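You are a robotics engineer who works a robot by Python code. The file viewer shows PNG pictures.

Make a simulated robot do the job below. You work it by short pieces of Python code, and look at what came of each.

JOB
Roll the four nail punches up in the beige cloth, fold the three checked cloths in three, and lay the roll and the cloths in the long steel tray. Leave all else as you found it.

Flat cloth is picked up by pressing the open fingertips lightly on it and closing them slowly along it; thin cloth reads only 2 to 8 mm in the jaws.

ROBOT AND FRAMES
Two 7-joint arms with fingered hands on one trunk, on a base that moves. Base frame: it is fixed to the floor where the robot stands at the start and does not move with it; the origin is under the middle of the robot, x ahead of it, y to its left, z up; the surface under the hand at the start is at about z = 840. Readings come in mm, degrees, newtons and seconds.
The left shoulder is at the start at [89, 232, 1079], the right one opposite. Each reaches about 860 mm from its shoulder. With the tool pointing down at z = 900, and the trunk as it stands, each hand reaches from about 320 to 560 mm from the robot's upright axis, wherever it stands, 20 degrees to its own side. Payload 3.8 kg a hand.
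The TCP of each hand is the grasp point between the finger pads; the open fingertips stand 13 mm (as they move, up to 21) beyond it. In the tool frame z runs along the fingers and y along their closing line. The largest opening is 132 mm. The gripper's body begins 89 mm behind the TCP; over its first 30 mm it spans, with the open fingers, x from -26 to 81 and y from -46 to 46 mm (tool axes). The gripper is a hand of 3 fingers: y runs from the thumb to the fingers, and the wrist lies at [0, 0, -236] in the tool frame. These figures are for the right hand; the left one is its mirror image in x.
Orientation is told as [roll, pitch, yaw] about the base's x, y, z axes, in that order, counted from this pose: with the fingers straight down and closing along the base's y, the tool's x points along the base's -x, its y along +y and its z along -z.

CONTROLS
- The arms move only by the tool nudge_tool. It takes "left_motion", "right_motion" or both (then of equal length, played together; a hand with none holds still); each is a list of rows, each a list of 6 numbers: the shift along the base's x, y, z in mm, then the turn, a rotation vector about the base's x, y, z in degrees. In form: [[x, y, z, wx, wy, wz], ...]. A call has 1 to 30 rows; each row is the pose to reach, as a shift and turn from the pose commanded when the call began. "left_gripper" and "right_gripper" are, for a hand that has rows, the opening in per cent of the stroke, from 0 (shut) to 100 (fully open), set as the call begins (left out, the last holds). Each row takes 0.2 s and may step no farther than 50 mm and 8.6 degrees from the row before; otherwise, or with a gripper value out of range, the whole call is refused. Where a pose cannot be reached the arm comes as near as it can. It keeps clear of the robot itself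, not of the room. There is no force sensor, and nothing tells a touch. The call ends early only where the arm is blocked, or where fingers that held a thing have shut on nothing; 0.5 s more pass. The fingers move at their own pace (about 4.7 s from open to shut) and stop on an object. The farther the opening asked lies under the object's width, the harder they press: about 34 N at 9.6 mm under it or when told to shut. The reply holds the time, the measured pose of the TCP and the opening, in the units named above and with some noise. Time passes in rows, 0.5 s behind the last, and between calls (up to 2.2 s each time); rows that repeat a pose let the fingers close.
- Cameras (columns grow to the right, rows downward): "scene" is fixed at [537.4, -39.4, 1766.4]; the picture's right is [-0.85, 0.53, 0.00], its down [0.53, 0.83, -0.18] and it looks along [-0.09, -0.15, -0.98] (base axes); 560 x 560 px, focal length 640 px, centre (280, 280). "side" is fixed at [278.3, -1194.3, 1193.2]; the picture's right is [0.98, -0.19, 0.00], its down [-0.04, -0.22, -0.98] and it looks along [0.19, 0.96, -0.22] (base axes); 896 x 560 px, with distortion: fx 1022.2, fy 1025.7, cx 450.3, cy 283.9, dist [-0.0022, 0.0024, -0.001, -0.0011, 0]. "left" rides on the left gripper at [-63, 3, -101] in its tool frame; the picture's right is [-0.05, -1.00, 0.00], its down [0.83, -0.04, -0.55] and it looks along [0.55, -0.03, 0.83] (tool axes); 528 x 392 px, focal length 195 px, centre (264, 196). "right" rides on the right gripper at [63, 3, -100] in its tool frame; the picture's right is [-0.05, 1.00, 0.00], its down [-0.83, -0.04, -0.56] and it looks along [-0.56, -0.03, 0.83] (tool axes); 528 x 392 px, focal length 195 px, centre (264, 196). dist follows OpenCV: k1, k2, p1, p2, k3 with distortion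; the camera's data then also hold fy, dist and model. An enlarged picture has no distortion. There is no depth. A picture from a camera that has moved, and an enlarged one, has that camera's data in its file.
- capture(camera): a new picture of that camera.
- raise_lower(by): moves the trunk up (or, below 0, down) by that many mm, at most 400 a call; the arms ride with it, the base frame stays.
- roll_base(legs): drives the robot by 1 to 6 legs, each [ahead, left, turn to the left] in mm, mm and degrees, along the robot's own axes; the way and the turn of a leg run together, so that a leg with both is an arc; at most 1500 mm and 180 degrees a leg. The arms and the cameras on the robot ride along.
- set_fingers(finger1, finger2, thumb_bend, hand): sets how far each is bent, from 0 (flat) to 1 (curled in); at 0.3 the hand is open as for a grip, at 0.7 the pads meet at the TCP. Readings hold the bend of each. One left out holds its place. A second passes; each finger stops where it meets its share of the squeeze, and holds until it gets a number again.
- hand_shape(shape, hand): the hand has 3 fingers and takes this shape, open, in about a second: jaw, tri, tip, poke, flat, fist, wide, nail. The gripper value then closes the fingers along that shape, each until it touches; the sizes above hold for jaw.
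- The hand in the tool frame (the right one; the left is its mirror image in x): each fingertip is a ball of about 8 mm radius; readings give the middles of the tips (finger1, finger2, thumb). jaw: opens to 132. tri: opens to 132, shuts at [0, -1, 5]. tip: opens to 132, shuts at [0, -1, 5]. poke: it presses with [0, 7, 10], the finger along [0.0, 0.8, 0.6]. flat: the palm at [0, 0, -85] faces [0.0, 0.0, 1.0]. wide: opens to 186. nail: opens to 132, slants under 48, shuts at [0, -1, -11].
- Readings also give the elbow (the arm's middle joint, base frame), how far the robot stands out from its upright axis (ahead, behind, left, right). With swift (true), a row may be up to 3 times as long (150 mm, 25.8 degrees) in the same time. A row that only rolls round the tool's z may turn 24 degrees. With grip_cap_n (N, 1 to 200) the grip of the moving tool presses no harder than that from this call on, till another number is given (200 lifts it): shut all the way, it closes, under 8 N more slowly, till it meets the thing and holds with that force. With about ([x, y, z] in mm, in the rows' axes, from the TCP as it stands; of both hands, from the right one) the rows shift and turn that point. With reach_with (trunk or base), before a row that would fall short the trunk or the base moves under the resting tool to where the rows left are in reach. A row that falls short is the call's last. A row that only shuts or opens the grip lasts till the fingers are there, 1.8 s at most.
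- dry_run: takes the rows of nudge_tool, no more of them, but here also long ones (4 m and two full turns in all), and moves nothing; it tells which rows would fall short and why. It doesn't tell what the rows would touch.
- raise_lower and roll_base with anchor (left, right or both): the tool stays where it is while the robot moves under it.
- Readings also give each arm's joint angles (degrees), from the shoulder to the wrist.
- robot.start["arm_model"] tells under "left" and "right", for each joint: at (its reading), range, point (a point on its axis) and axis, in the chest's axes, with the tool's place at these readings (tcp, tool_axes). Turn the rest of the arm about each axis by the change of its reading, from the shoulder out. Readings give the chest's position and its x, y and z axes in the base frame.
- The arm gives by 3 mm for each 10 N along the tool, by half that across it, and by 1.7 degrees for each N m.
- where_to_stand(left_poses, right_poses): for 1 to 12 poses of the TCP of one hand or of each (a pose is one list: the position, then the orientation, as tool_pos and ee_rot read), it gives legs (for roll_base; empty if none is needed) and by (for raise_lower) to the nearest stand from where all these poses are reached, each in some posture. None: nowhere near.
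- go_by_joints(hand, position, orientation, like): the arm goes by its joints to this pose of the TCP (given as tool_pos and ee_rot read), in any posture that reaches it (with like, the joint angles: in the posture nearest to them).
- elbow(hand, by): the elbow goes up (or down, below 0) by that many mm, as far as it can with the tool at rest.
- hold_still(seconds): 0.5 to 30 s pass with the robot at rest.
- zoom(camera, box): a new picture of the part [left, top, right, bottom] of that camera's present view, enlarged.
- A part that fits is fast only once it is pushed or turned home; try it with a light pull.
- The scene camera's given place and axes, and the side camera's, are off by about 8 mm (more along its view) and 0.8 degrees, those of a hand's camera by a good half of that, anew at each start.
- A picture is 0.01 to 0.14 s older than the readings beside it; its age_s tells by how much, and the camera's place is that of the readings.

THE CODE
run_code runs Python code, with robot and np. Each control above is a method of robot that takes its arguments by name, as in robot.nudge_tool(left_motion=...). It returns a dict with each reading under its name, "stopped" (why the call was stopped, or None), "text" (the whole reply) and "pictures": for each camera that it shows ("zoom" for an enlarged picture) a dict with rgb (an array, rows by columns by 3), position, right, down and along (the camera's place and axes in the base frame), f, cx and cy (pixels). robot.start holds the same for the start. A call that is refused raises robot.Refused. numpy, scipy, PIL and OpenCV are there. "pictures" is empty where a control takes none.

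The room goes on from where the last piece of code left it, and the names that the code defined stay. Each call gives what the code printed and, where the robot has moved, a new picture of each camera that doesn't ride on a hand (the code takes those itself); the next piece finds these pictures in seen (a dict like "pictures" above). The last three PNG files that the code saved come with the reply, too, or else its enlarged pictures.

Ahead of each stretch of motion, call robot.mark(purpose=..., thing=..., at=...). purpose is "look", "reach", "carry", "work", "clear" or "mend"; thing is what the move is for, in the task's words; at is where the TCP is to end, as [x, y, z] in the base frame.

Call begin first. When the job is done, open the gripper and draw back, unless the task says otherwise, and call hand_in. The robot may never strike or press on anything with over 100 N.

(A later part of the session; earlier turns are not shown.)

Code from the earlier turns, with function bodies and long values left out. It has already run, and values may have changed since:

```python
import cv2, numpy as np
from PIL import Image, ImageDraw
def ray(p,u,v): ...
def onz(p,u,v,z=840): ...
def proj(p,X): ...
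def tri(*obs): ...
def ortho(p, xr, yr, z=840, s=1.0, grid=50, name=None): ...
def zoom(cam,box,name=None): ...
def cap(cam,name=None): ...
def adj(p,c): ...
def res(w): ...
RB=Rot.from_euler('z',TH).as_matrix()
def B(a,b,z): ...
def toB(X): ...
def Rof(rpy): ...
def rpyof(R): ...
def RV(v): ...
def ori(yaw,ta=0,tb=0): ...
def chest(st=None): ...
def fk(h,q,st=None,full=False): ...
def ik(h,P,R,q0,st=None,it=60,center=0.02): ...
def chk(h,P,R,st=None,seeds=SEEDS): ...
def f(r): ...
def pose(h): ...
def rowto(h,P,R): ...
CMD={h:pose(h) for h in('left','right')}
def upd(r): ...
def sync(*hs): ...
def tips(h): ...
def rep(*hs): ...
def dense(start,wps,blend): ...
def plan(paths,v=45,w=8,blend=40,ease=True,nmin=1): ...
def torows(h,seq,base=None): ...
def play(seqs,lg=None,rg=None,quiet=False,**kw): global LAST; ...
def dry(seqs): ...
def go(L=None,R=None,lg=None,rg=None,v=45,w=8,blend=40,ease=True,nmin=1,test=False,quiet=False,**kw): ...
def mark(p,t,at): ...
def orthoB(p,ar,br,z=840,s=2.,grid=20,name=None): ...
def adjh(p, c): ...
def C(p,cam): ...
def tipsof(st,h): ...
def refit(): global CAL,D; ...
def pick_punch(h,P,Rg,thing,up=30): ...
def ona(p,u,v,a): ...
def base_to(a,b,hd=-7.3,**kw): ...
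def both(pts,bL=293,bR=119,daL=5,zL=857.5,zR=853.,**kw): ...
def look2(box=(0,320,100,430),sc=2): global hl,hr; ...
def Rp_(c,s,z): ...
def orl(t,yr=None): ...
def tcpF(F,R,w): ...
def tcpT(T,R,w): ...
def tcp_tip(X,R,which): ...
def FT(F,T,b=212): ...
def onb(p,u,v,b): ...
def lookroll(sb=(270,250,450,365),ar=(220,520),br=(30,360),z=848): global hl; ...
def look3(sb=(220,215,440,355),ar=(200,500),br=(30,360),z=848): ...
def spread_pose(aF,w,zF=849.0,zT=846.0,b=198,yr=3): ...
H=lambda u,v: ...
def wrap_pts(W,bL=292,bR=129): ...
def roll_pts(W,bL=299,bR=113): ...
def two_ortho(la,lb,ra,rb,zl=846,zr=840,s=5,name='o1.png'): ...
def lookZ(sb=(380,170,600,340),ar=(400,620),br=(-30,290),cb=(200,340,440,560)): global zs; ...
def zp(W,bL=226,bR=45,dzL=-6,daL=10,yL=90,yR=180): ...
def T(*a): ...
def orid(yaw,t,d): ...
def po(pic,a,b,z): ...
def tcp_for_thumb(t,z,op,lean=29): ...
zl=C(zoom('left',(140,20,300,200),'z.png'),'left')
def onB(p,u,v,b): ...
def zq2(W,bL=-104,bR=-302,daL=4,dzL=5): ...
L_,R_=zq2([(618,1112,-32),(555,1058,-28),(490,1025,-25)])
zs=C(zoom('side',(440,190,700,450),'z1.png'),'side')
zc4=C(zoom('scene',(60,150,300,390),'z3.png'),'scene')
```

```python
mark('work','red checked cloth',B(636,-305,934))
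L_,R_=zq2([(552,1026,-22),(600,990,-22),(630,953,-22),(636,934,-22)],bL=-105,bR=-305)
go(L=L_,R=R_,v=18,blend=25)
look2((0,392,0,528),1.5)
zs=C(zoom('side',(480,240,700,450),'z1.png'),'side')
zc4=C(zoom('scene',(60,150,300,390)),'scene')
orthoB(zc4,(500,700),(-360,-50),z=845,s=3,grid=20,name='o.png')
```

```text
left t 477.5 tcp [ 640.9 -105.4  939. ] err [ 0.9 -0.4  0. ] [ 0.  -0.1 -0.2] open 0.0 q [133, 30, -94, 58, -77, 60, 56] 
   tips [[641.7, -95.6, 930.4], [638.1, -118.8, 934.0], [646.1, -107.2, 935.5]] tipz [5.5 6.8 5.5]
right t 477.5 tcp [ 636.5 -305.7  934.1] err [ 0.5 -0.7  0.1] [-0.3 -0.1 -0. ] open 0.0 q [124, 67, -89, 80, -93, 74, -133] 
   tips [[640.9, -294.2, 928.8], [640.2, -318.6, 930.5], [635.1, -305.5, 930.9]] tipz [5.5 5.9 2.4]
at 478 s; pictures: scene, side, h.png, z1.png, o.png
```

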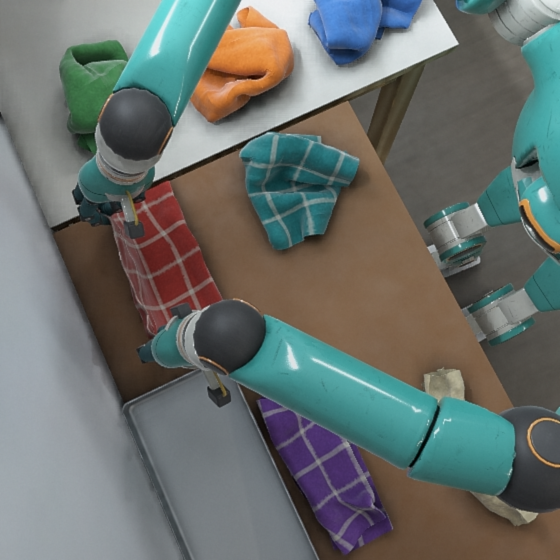

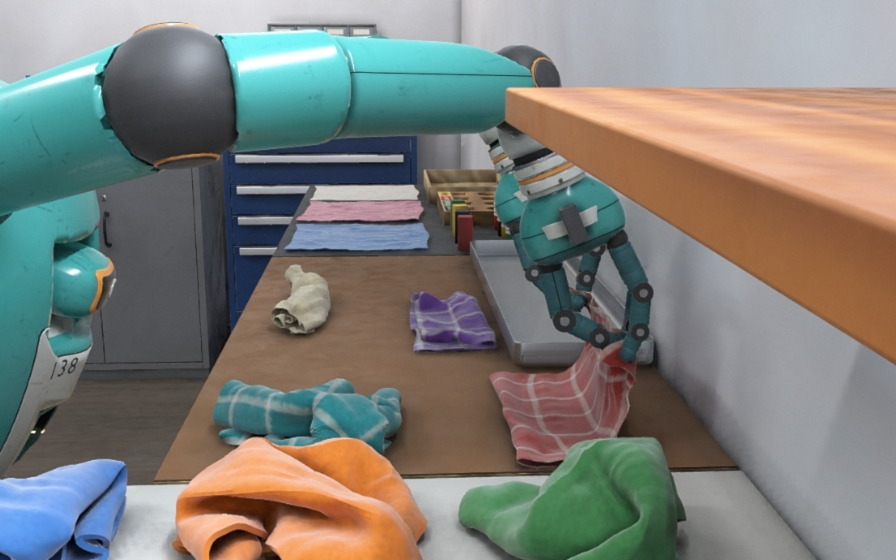

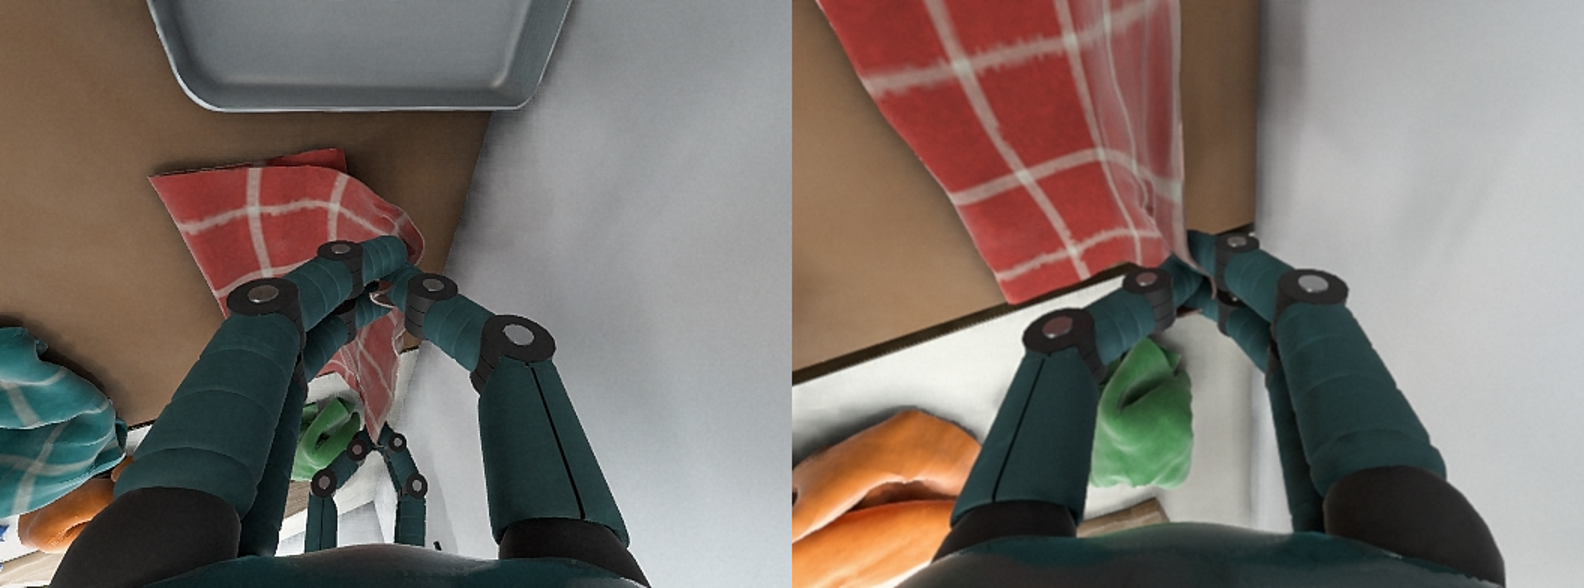

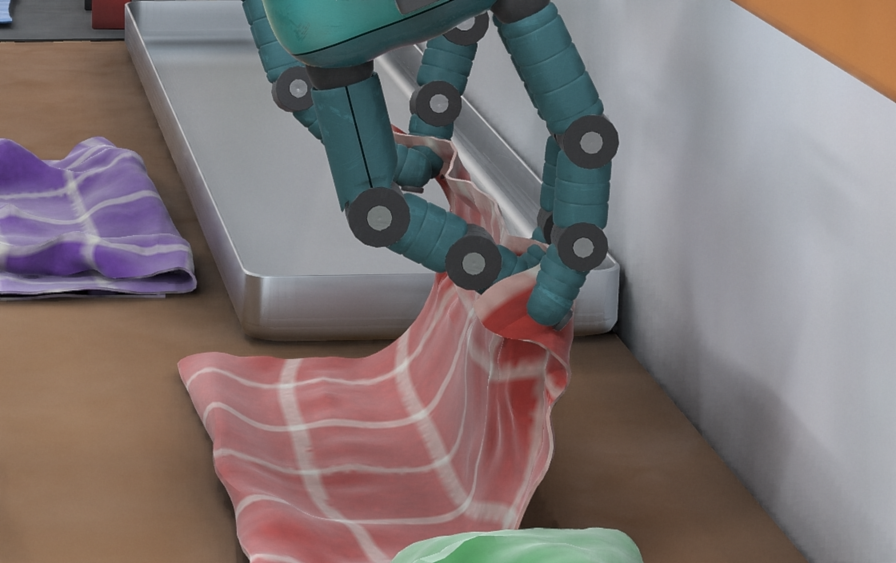

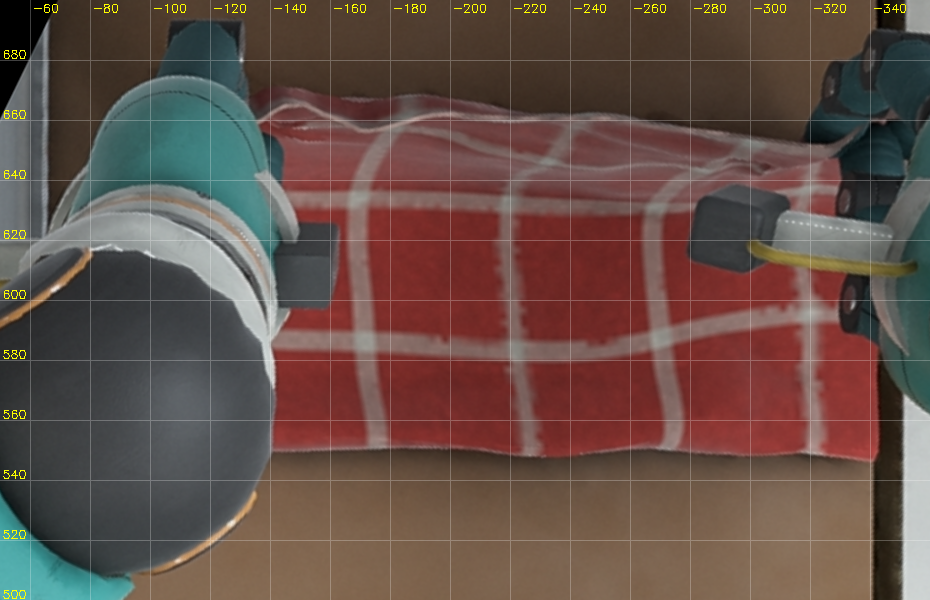

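```python
mark('work','red checked cloth',B(566,-309,858))
W=[(631,910,-22),(608,886,-24),(582,868,-26),(565,858,-26)]
L_=[(B(a+4,-101,z+6),ori(90,t,10)) for a,z,t in W];R_=[(B(a,-309,z),ori(266,t,3)) for a,z,t in W]
go(L=L_,R=R_,v=14,blend=20)
look2((0,392,0,528),1.5)
zs=C(zoom('side',(460,280,680,480),'z1.png'),'side')
zc4=C(zoom('scene',(60,150,300,390)),'scene')
orthoB(zc4,(500,700),(-360,-50),z=845,s=3,grid=20,name='o.png')
```

```text
left t 480.3 tcp [ 569.1 -101.8  864. ] err [ 0.1 -0.8  0. ] [-0.2  0.2 -0.3] open 0.0 q [135, 34, -105, 85, -93, 52, 84] 
   tips [[570.1, -91.3, 856.3], [566.9, -114.8, 857.8], [574.6, -103.2, 860.8]] tipz [5.5 6.8 5.5]
right t 480.3 tcp [ 565.  -309.2  857.5] err [-0.  -0.2 -0.5] [-0.2 -0.1 -0.1] open 0.0 q [116, 78, -91, 106, -106, 64, -116] 
   tips [[569.4, -297.4, 852.8], [569.2, -321.9, 853.8], [563.8, -309.0, 854.2]] tipz [5.5 5.9 2.4]
at 480 s; pictures: scene, side, h.png, z1.png, o.png
```

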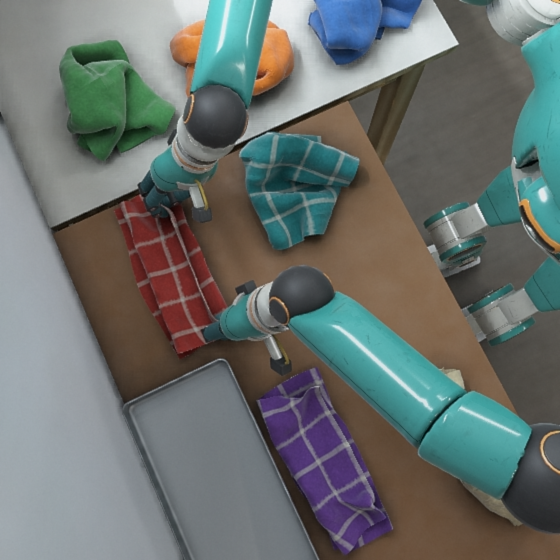

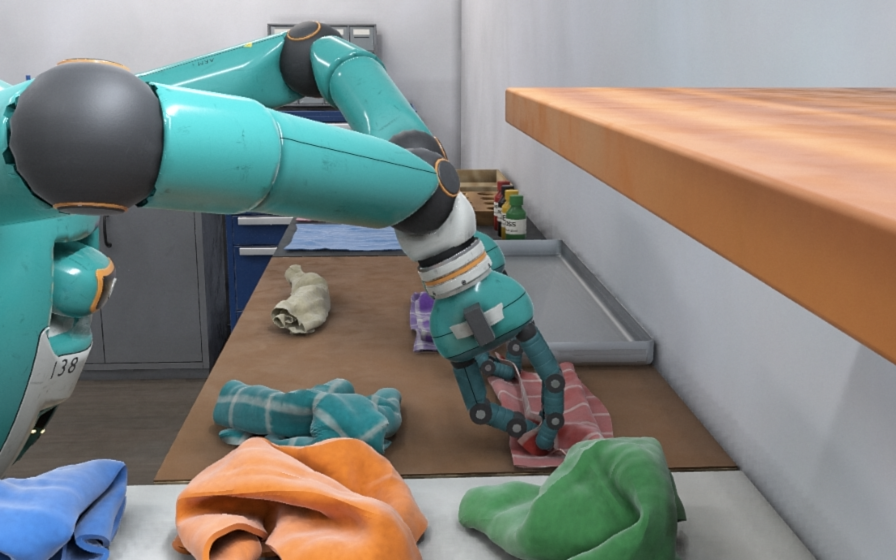

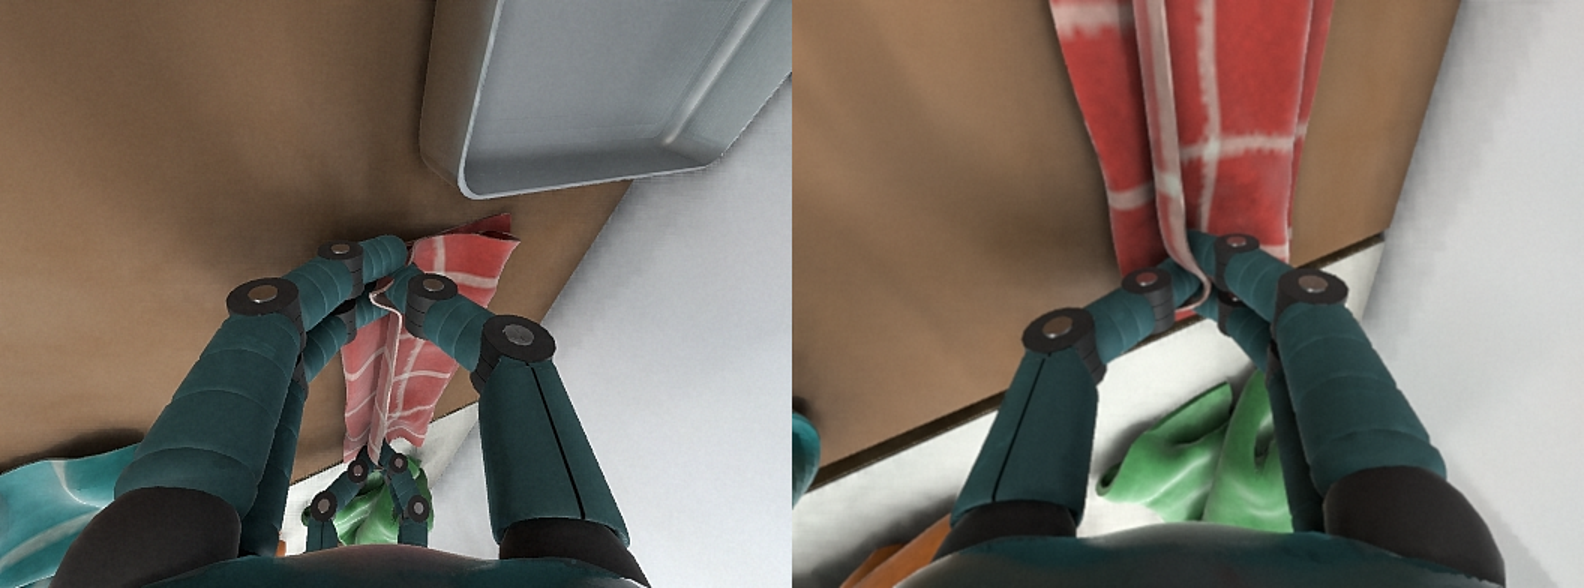

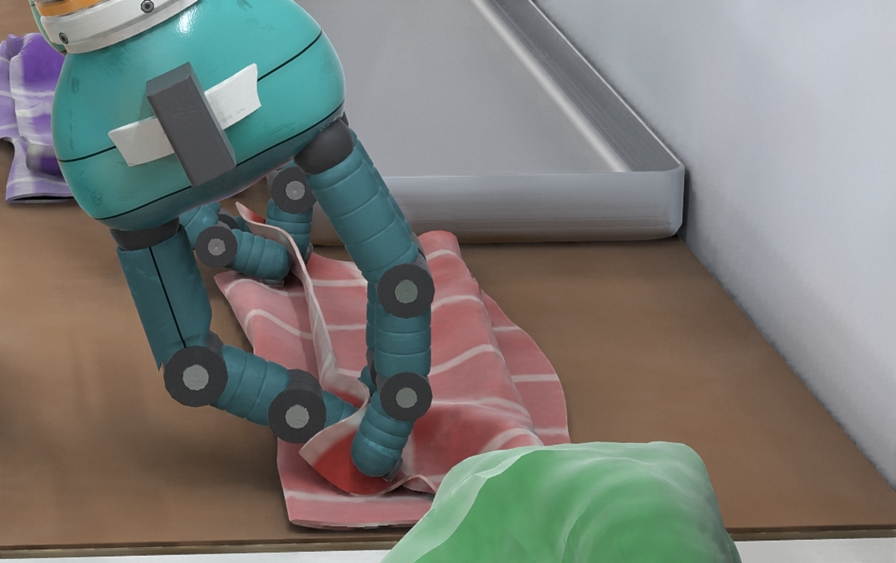

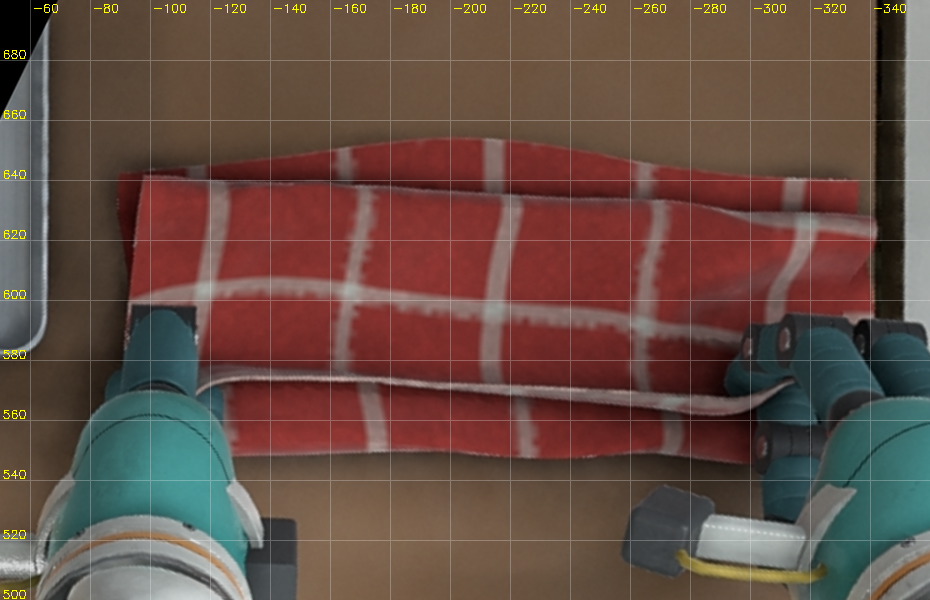

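```python
mark('clear','red checked cloth',B(520,-305,925))
W=[(565,858.5,-25),(561,860,-21),(554,861,-17),(546,862,-13),(539,863,-10),(532,868,-8),(526,885,-7),(522,910,-6),(520,925,-6)]
play({'left':[(B(a+4,-101,z+6),ori(90,t,10)) for a,z,t in W],'right':[(B(a,-309,z),ori(266,t,3)) for a,z,t in W]},lg=28,rg=28)
look2((0,392,0,528),1.5)
zs=C(zoom('side',(460,280,680,480),'z1.png'),'side')
zc4=C(zoom('scene',(60,150,300,390)),'scene')
orthoB(zc4,(500,700),(-360,-50),z=845,s=3,grid=20,name='o.png')
```

```text
left t 482.7 tcp [ 524.7 -101.7  931. ] err [ 0.7 -0.7  0. ] [-0.2 -0.1  0.1] open 29.4 q [136, 35, -94, 74, -68, 71, 65] 
   tips [[504.2, -90.5, 922.0], [503.6, -114.8, 926.1], [548.1, -103.1, 929.2]] tipz [4.6 4.9 4.5]
right t 482.7 tcp [ 520.1 -309.6  925. ] err [ 0.1 -0.6  0. ] [-0.  -0.2  0.1] open 28.2 q [124, 76, -88, 95, -81, 86, -131] 
   tips [[543.0, -299.3, 922.6], [541.7, -322.8, 923.3], [497.4, -308.0, 918.1]] tipz [4.3 4.7 4.3]
at 483 s; pictures: scene, side, h.png, z1.png, o.png
```

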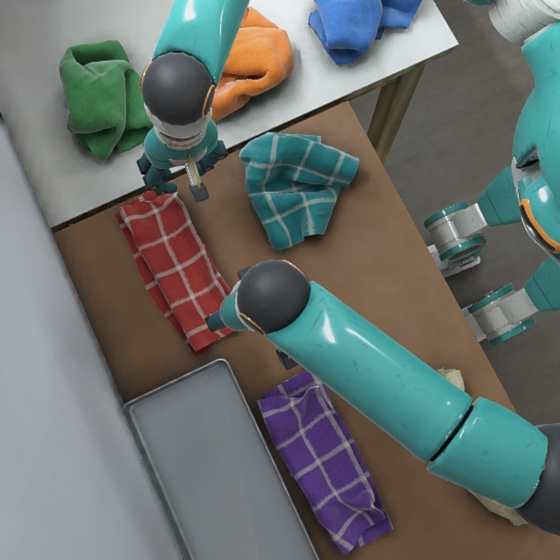

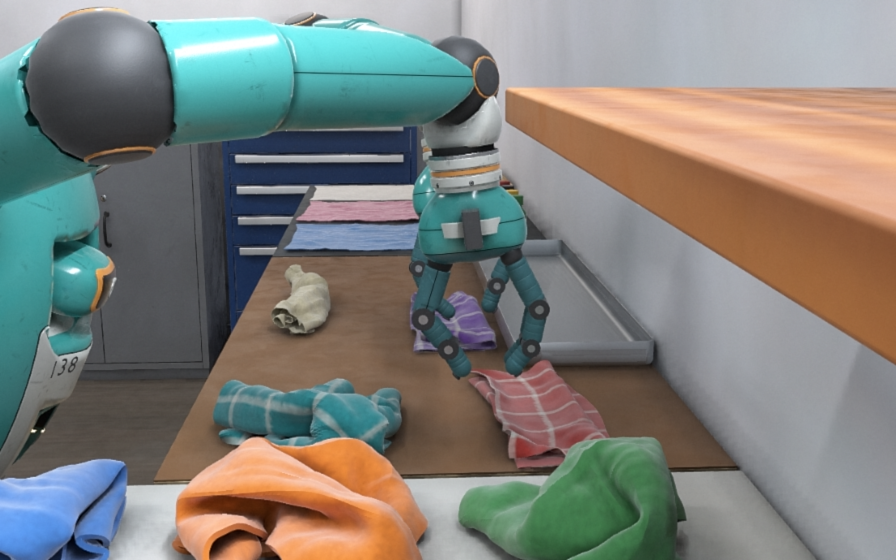

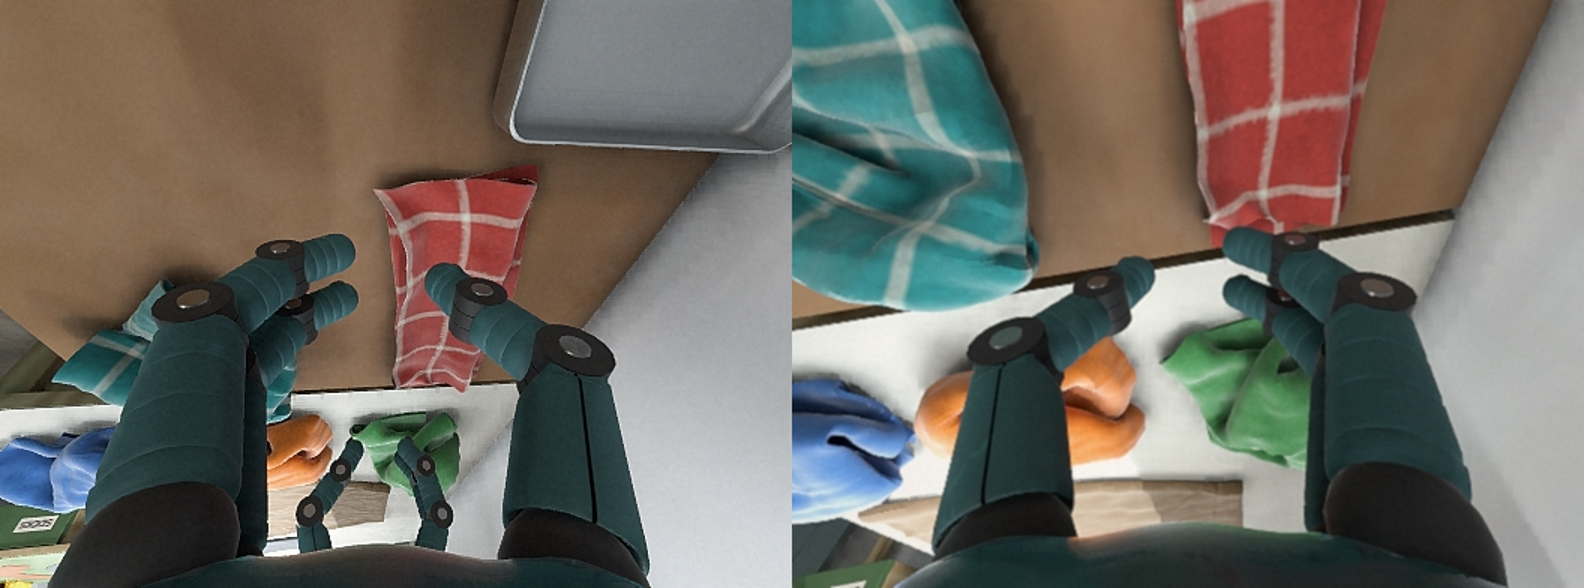

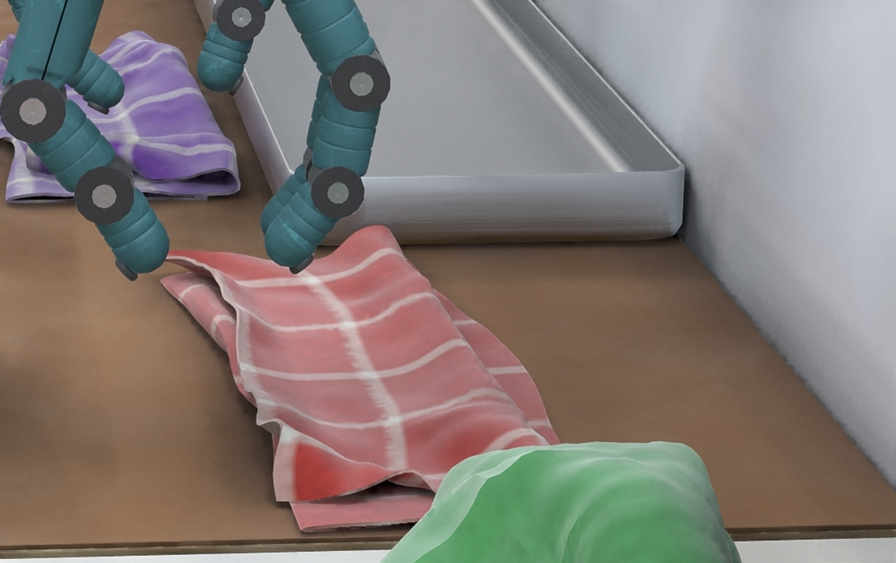

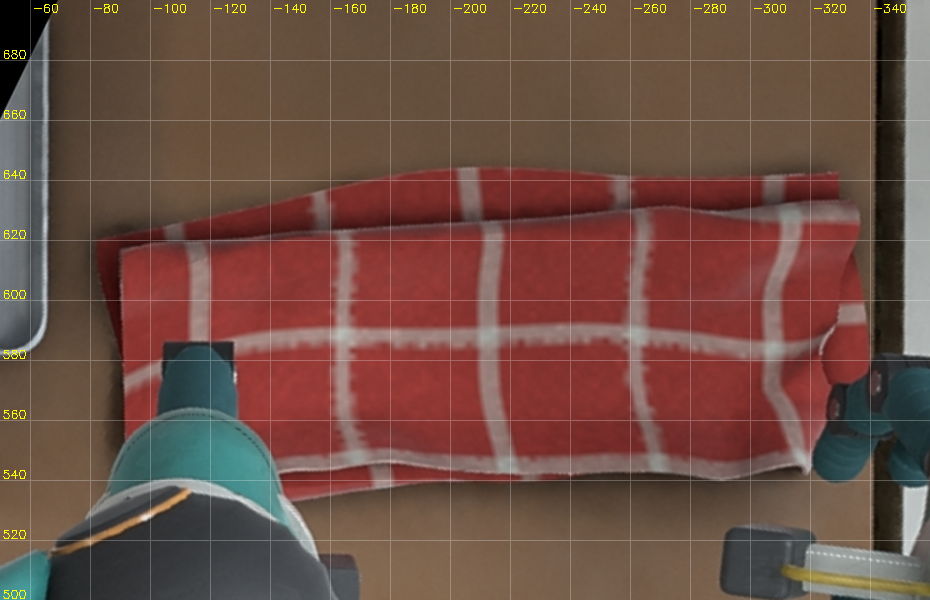

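```python
zt=C(zoom('scene',(225,115,385,275)),'scene')
orthoB(zt,(250,480),(-370,-140),z=850,s=4,grid=20,name='o.png')
zs=C(zoom('side',(200,350,420,470),'z1.png'),'side')
zr=C(zoom('right',(0,0,200,220),'z2.png'),'right')
```

```text
at 483 s; pictures: o.png, z1.png, z2.png
```

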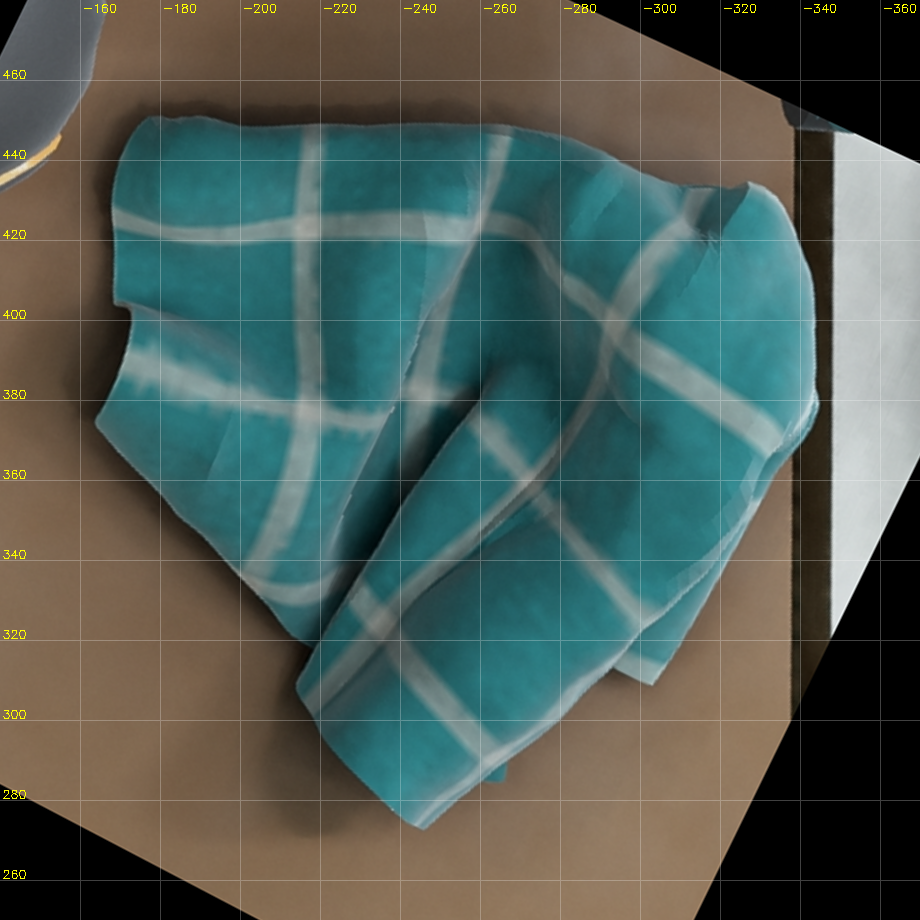

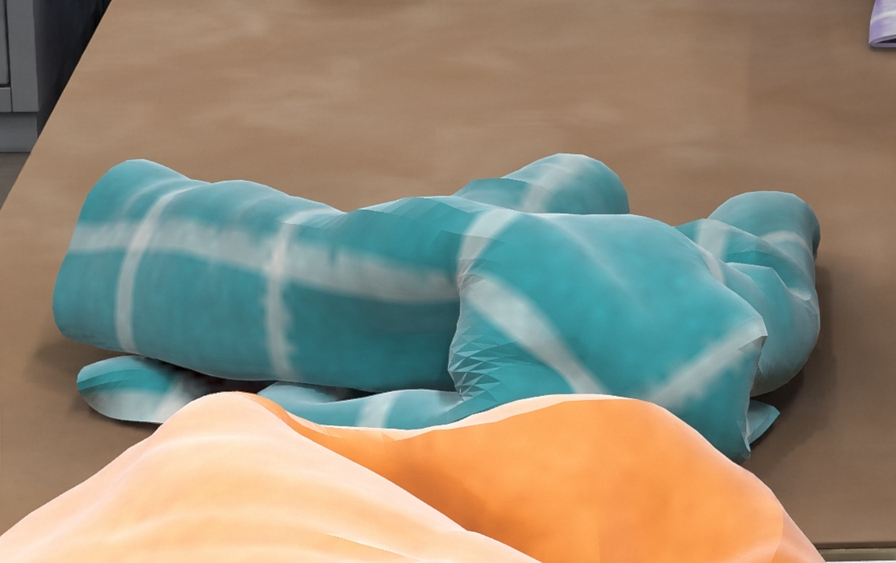

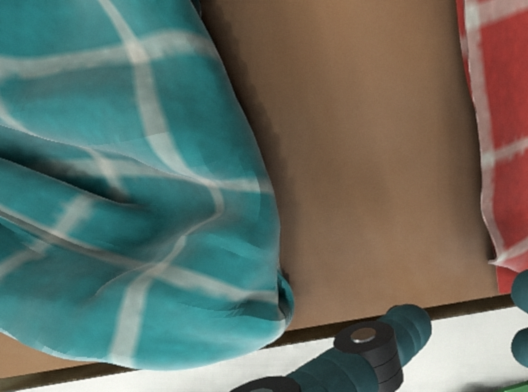

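```python
def sc_uv(a,b,z=850): u=np.ravel(proj(zt,B(a,b,z)));return (zt,u[0],u[1])
for nm,o in {'loop left/top':[sc_uv(306,-216),(zs,135,160)],'stripe end':[sc_uv(274,-245),(zs,72,237)],'X1':[sc_uv(290,-262),(zs,140,235)],'X2':[sc_uv(325,-235),(zs,205,183)],'flap':[sc_uv(285,-266),(zs,77,385)],'wave':[sc_uv(388,-171),(zs,575,155)],'far':[sc_uv(440,-170),(zs,775,192)],'X3':[sc_uv(325,-301),(zs,280,255)]}.items():
    X,r=tri(*o);print(nm,toB(X),r)
print(onB(zs,55,320,-240),onB(zs,125,350,-255))
```

```text
loop left/top [ 301.8 -209.3  880.5] [11.4, 11.4]
stripe end [ 280.5 -237.8  874.3] [0.4, 0.4]
X1 [ 297.8 -252.6  879.8] [0.2, 0.2]
X2 [ 320.3 -227.5  880.8] [11.5, 11.5]
flap [ 284.6 -266.1  849.6] [0.3, 0.3]
wave [ 391.1 -166.9  868.7] [0.2, 0.2]
far [ 440.6 -168.1  858.6] [0.3, 0.3]
X3 [ 333.  -287.8  886.9] [0.5, 0.5]
[ 275.8 -240.   855.4] [ 293.5 -255.   853.5]
at 483 s; pictures: none, as the robot has not moved
```

```python
mark('reach','teal checked cloth',B(305,-233,872))
base_to(-150,-36)
Rg=ori(142,0,0)
s=go(R=[(B(335,-255,935),ori(165,0,0)),(B(305,-233,912),Rg),(B(305,-233,873),Rg)],L=[(B(390,-60,960),ori(90,0,30))],test=True)
```

```text
[-102.17235718168035, 0.6744677186082629, 0.0] None [-149.3  -34.2    0. ] [-152.4, -15.0, -7.7]
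left t 484.4 tcp [ 423.1 -101.2  930.4] err [0. 0. 0.] [0. 0. 0.] open 29.4 q [136, 35, -94, 73, -67, 72, 64] 
   tips [[402.6, -89.9, 921.6], [402.0, -114.2, 925.5], [446.5, -102.6, 928.5]] tipz [4.6 4.9 4.5]
right t 484.4 tcp [ 419.1 -309.1  924.3] err [0. 0. 0.] [0. 0. 0.] open 28.1 q [124, 76, -88, 95, -81, 85, -131] 
   tips [[442.0, -298.7, 921.9], [440.7, -322.2, 922.6], [396.5, -307.4, 917.4]] tipz [4.3 4.7 4.3]
19 rows every row is in reach
at 484 s; pictures: scene, side
```

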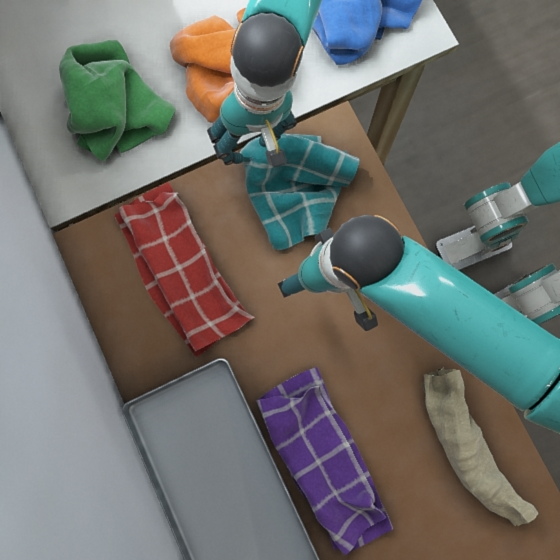

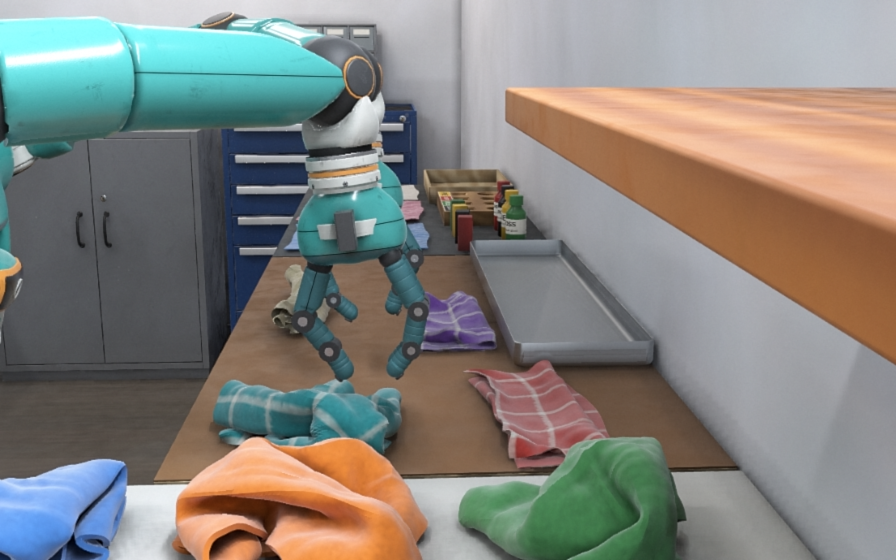

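```python
hl=C(cap('left'),'left');hr=C(cap('right'),'right')
Image.fromarray(np.hstack([hl['rgb'],hr['rgb']])).resize((1584,588),Image.BICUBIC).save('h.png')
zl=C(zoom('left',(90,150,330,320),'z.png'),'left')
zr=C(zoom('right',(40,0,400,240),'z2.png'),'right')
```

```text
at 484 s; pictures: h.png, z.png, z2.png
```

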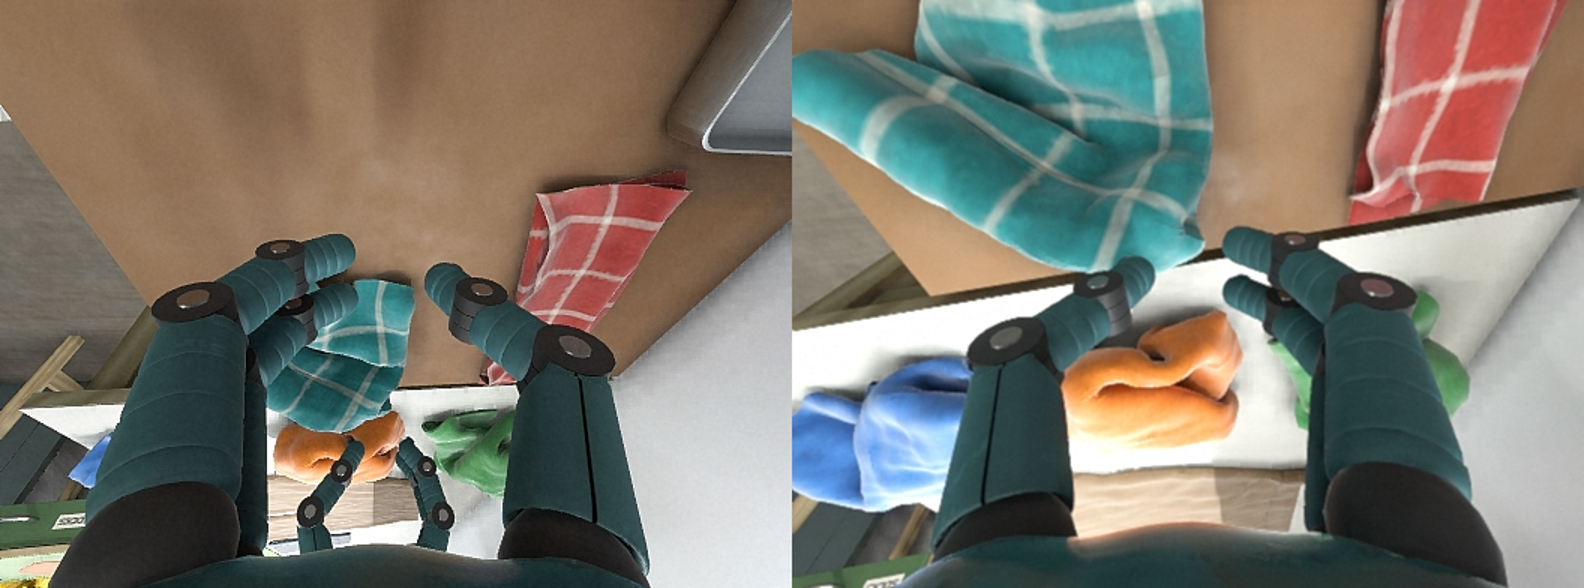

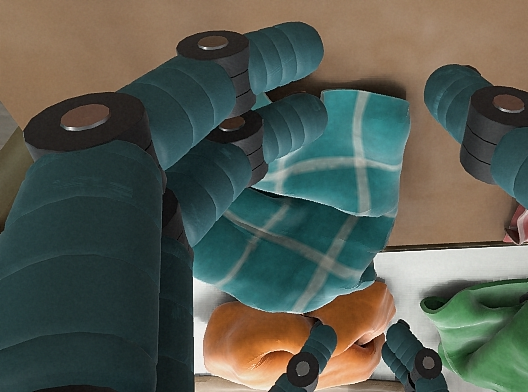

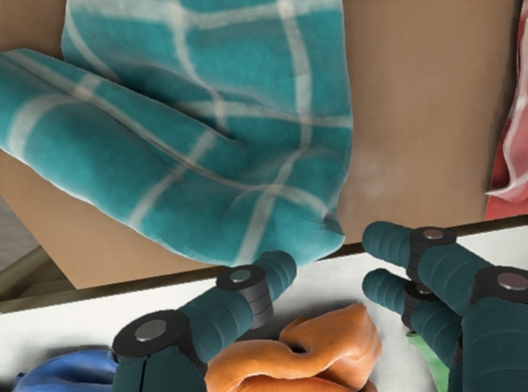

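```python
play(s,rg=50)
zr=C(zoom('right',(104,60,424,300),'z2.png'),'right')
zs=C(zoom('side',(180,320,400,470),'z1.png'),'side')
zl=C(zoom('left',(60,100,330,300),'z.png'),'left')
```

```text
left t 488.6 tcp [389.3 -60.7 960.5] err [-0.7 -0.7  0.5] [ 0.1 -0.1 -0.3] open 29.4 q [127, 54, -84, 90, -59, 62, 59] 
   tips [[368.1, -52.2, 950.3], [367.6, -73.7, 962.3], [412.4, -63.9, 957.1]] tipz [4.6 4.9 4.5]
right t 488.6 tcp [ 303.4 -233.2  873.2] err [-1.6 -0.2  0.2] [-0.1  0.2  0.1] open 49.6 q [127, 76, -96, 118, -77, 77, 14] 
   tips [[292.0, -266.4, 868.5], [273.7, -252.1, 868.4], [323.8, -206.0, 869.5]] tipz [4.8 4.9 3.6]
at 489 s; pictures: scene, side, z2.png, z1.png, z.png
```

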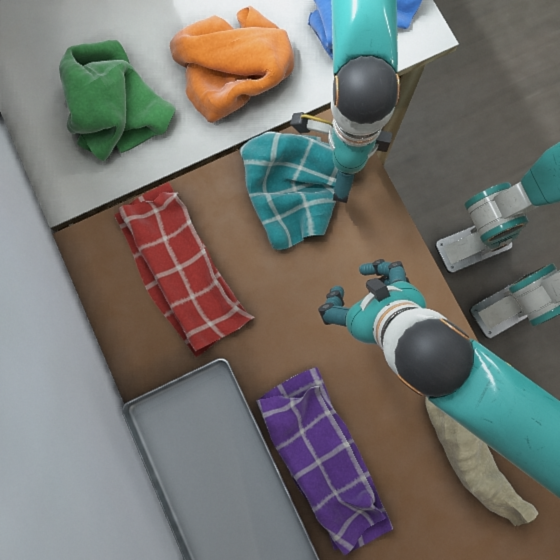

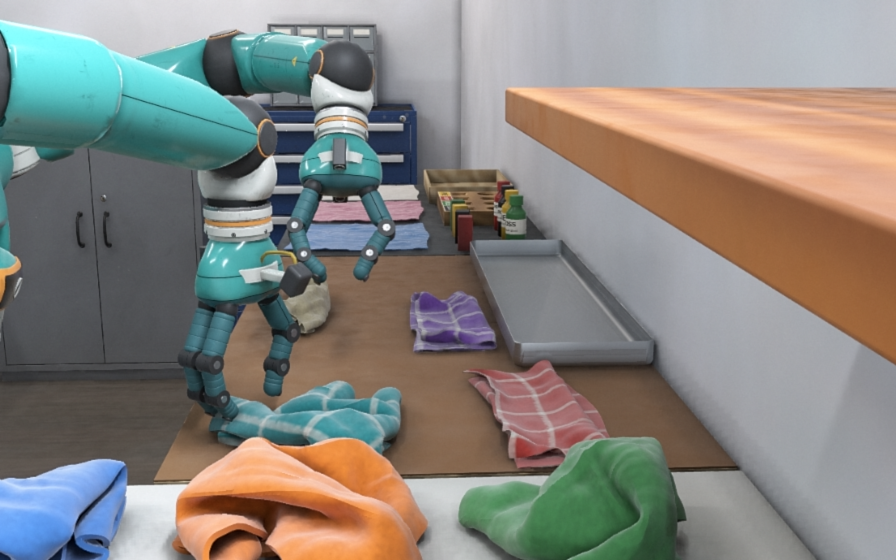

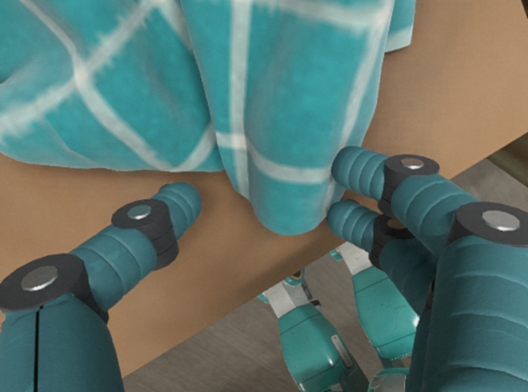

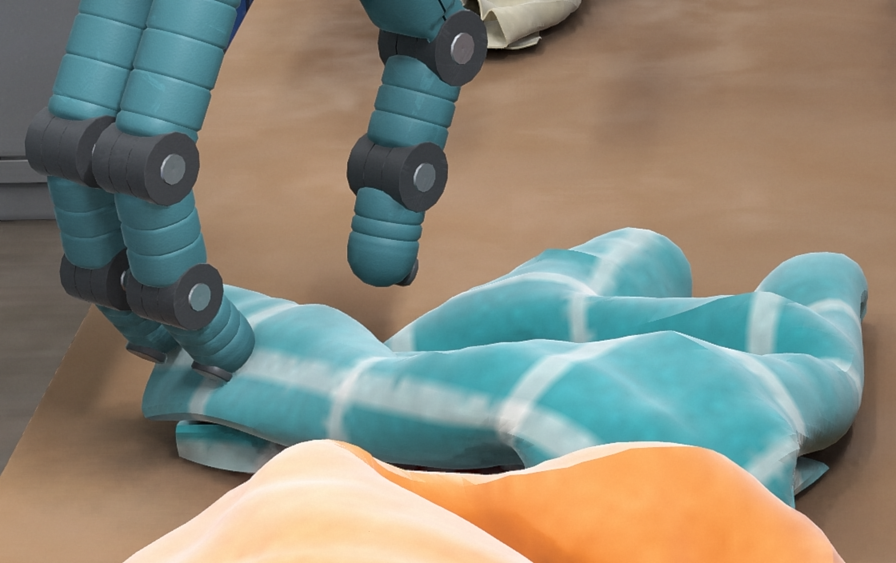

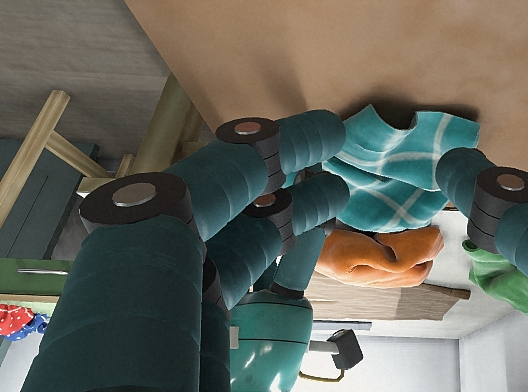

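```python
P0=CMD['right'][0];P1=B(306,-240,861)
play({'right':[(P0+(P1-P0)*k,Rg) for k in(.4,.8,1,1,1)]},rg=0,grip_cap_n=22)
zr=C(zoom('right',(164,110,364,260),'z2.png'),'right')
```

```text
right t 490.3 tcp [ 305.4 -240.1  861.8] err [-0.6 -0.1  0.8] [-0.   0.1  0.1] open 12.5 q [126, 77, -96, 118, -78, 76, 13] 
   tips [[305.8, -259.8, 857.2], [287.1, -244.8, 856.9], [314.6, -227.8, 857.4]] tipz [4.6 4.9 4.4]
at 490 s; pictures: scene, side, z2.png
```

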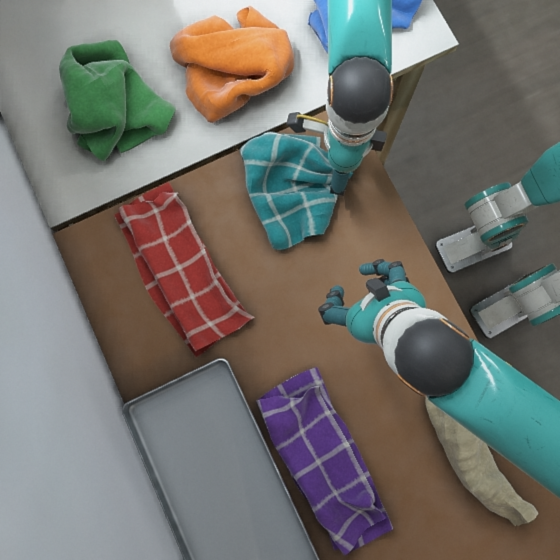

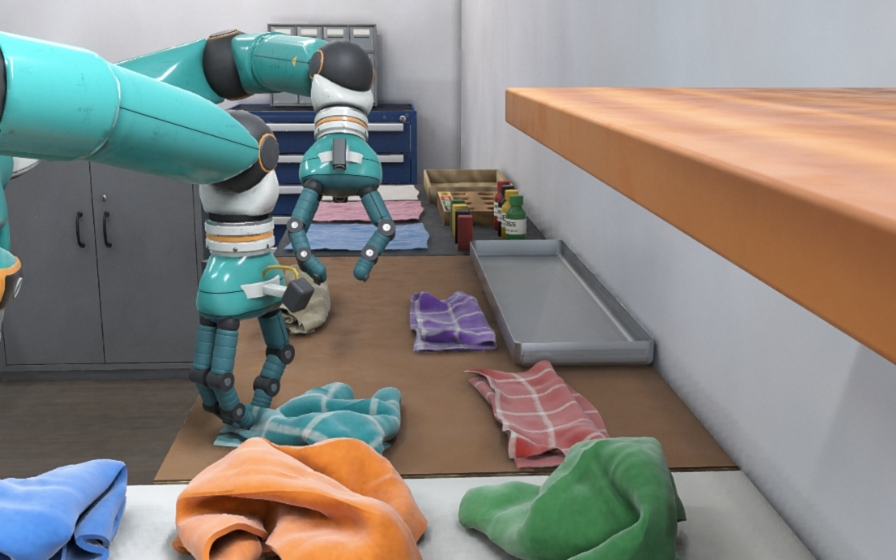

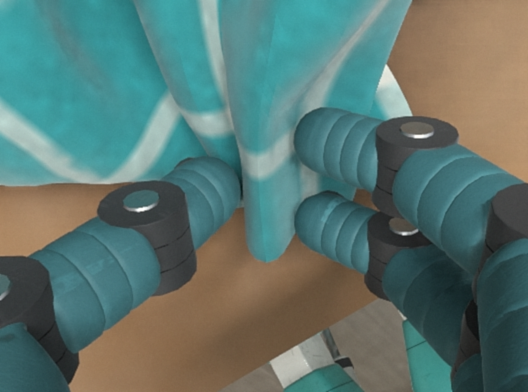

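```python
mark('work','teal checked cloth',B(355,-215,1020))
s=plan({'right':[(B(312,-236,910),Rg),(B(355,-215,1020),ori(150,0,-10))]},30,8,40,True,1)
s['right']=[CMD['right']]*2+s['right'];print(dry(s));play(s)
zr=C(zoom('right',(84,40,444,320),'z2.png'),'right')
zs=C(zoom('side',(200,200,460,470),'z1.png'),'side')
zl=C(zoom('left',(120,100,380,392),'z.png'),'left')
```

```text
every row is in reach
right t 493.0 tcp [ 353.5 -215.1 1021. ] err [-1.5 -0.1  1. ] [0. 0. 0.] open 0.0 q [135, 75, -85, 98, -61, 89, -7] 
   tips [[361.4, -223.8, 1013.1], [341.3, -211.1, 1015.9], [357.3, -208.9, 1016.6]] tipz [6.3 5.7 5.4]
at 494 s; pictures: scene, side, z2.png, z1.png, z.png
```

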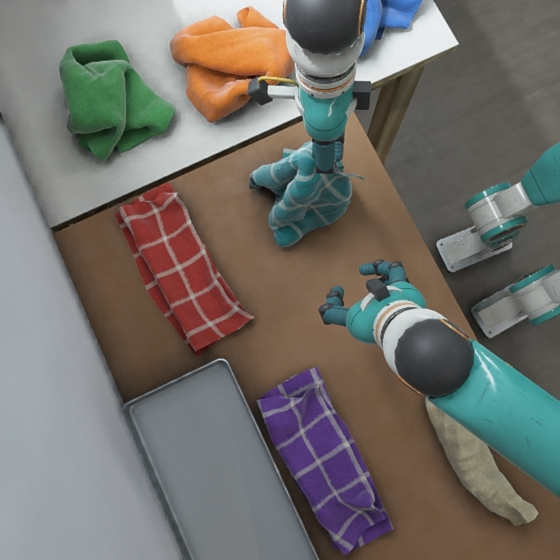

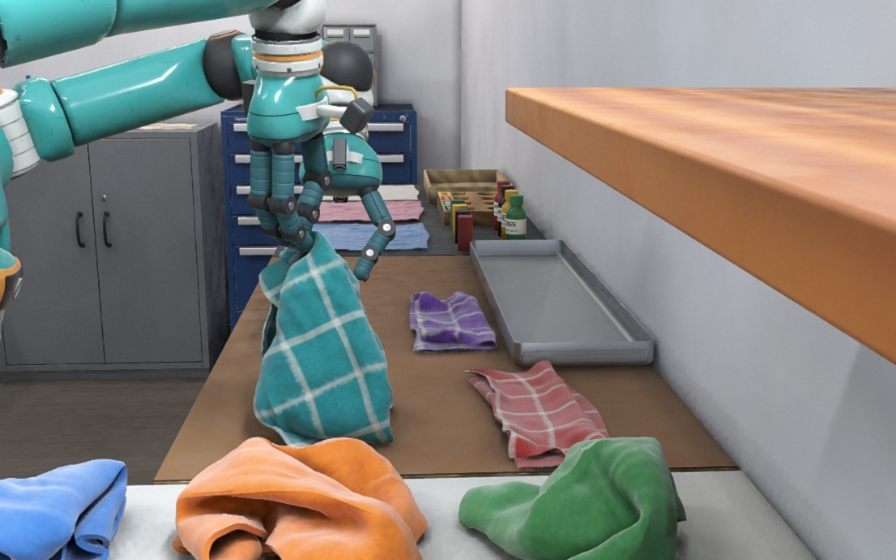

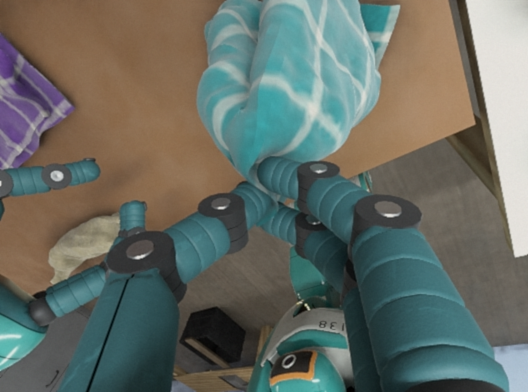

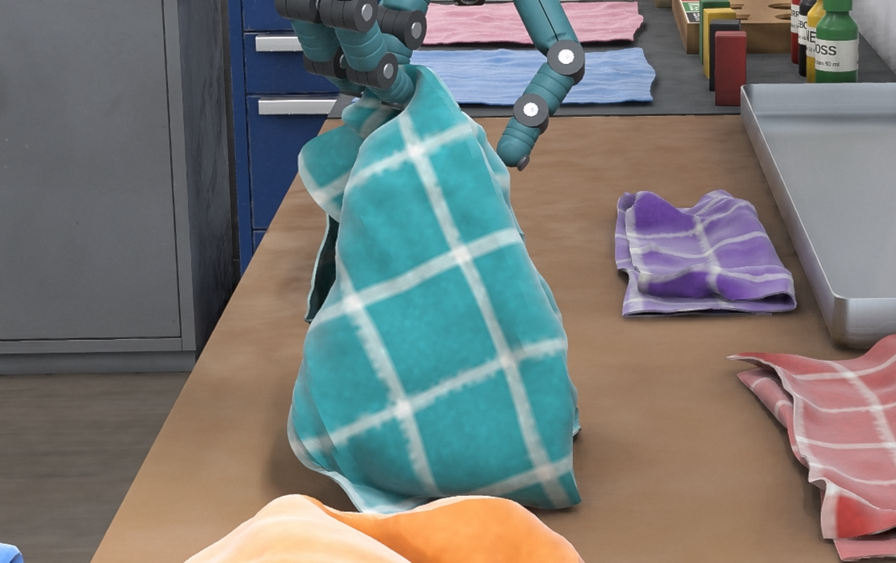

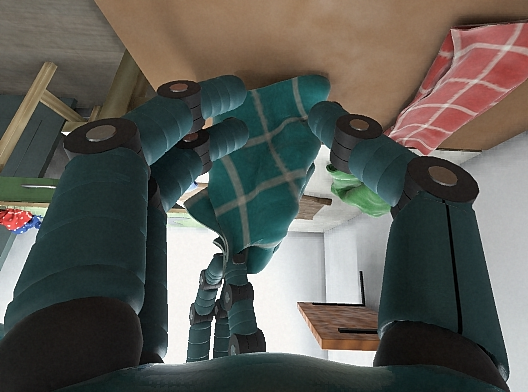

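```python
zc4=C(zoom('scene',(240,120,380,260),'z3.png'),'scene')
zs=C(zoom('side',(235,215,355,375),'z1.png'),'side')
zl=C(zoom('left',(170,200,290,320),'z.png'),'left')
```

```text
at 494 s; pictures: z3.png, z1.png, z.png
```

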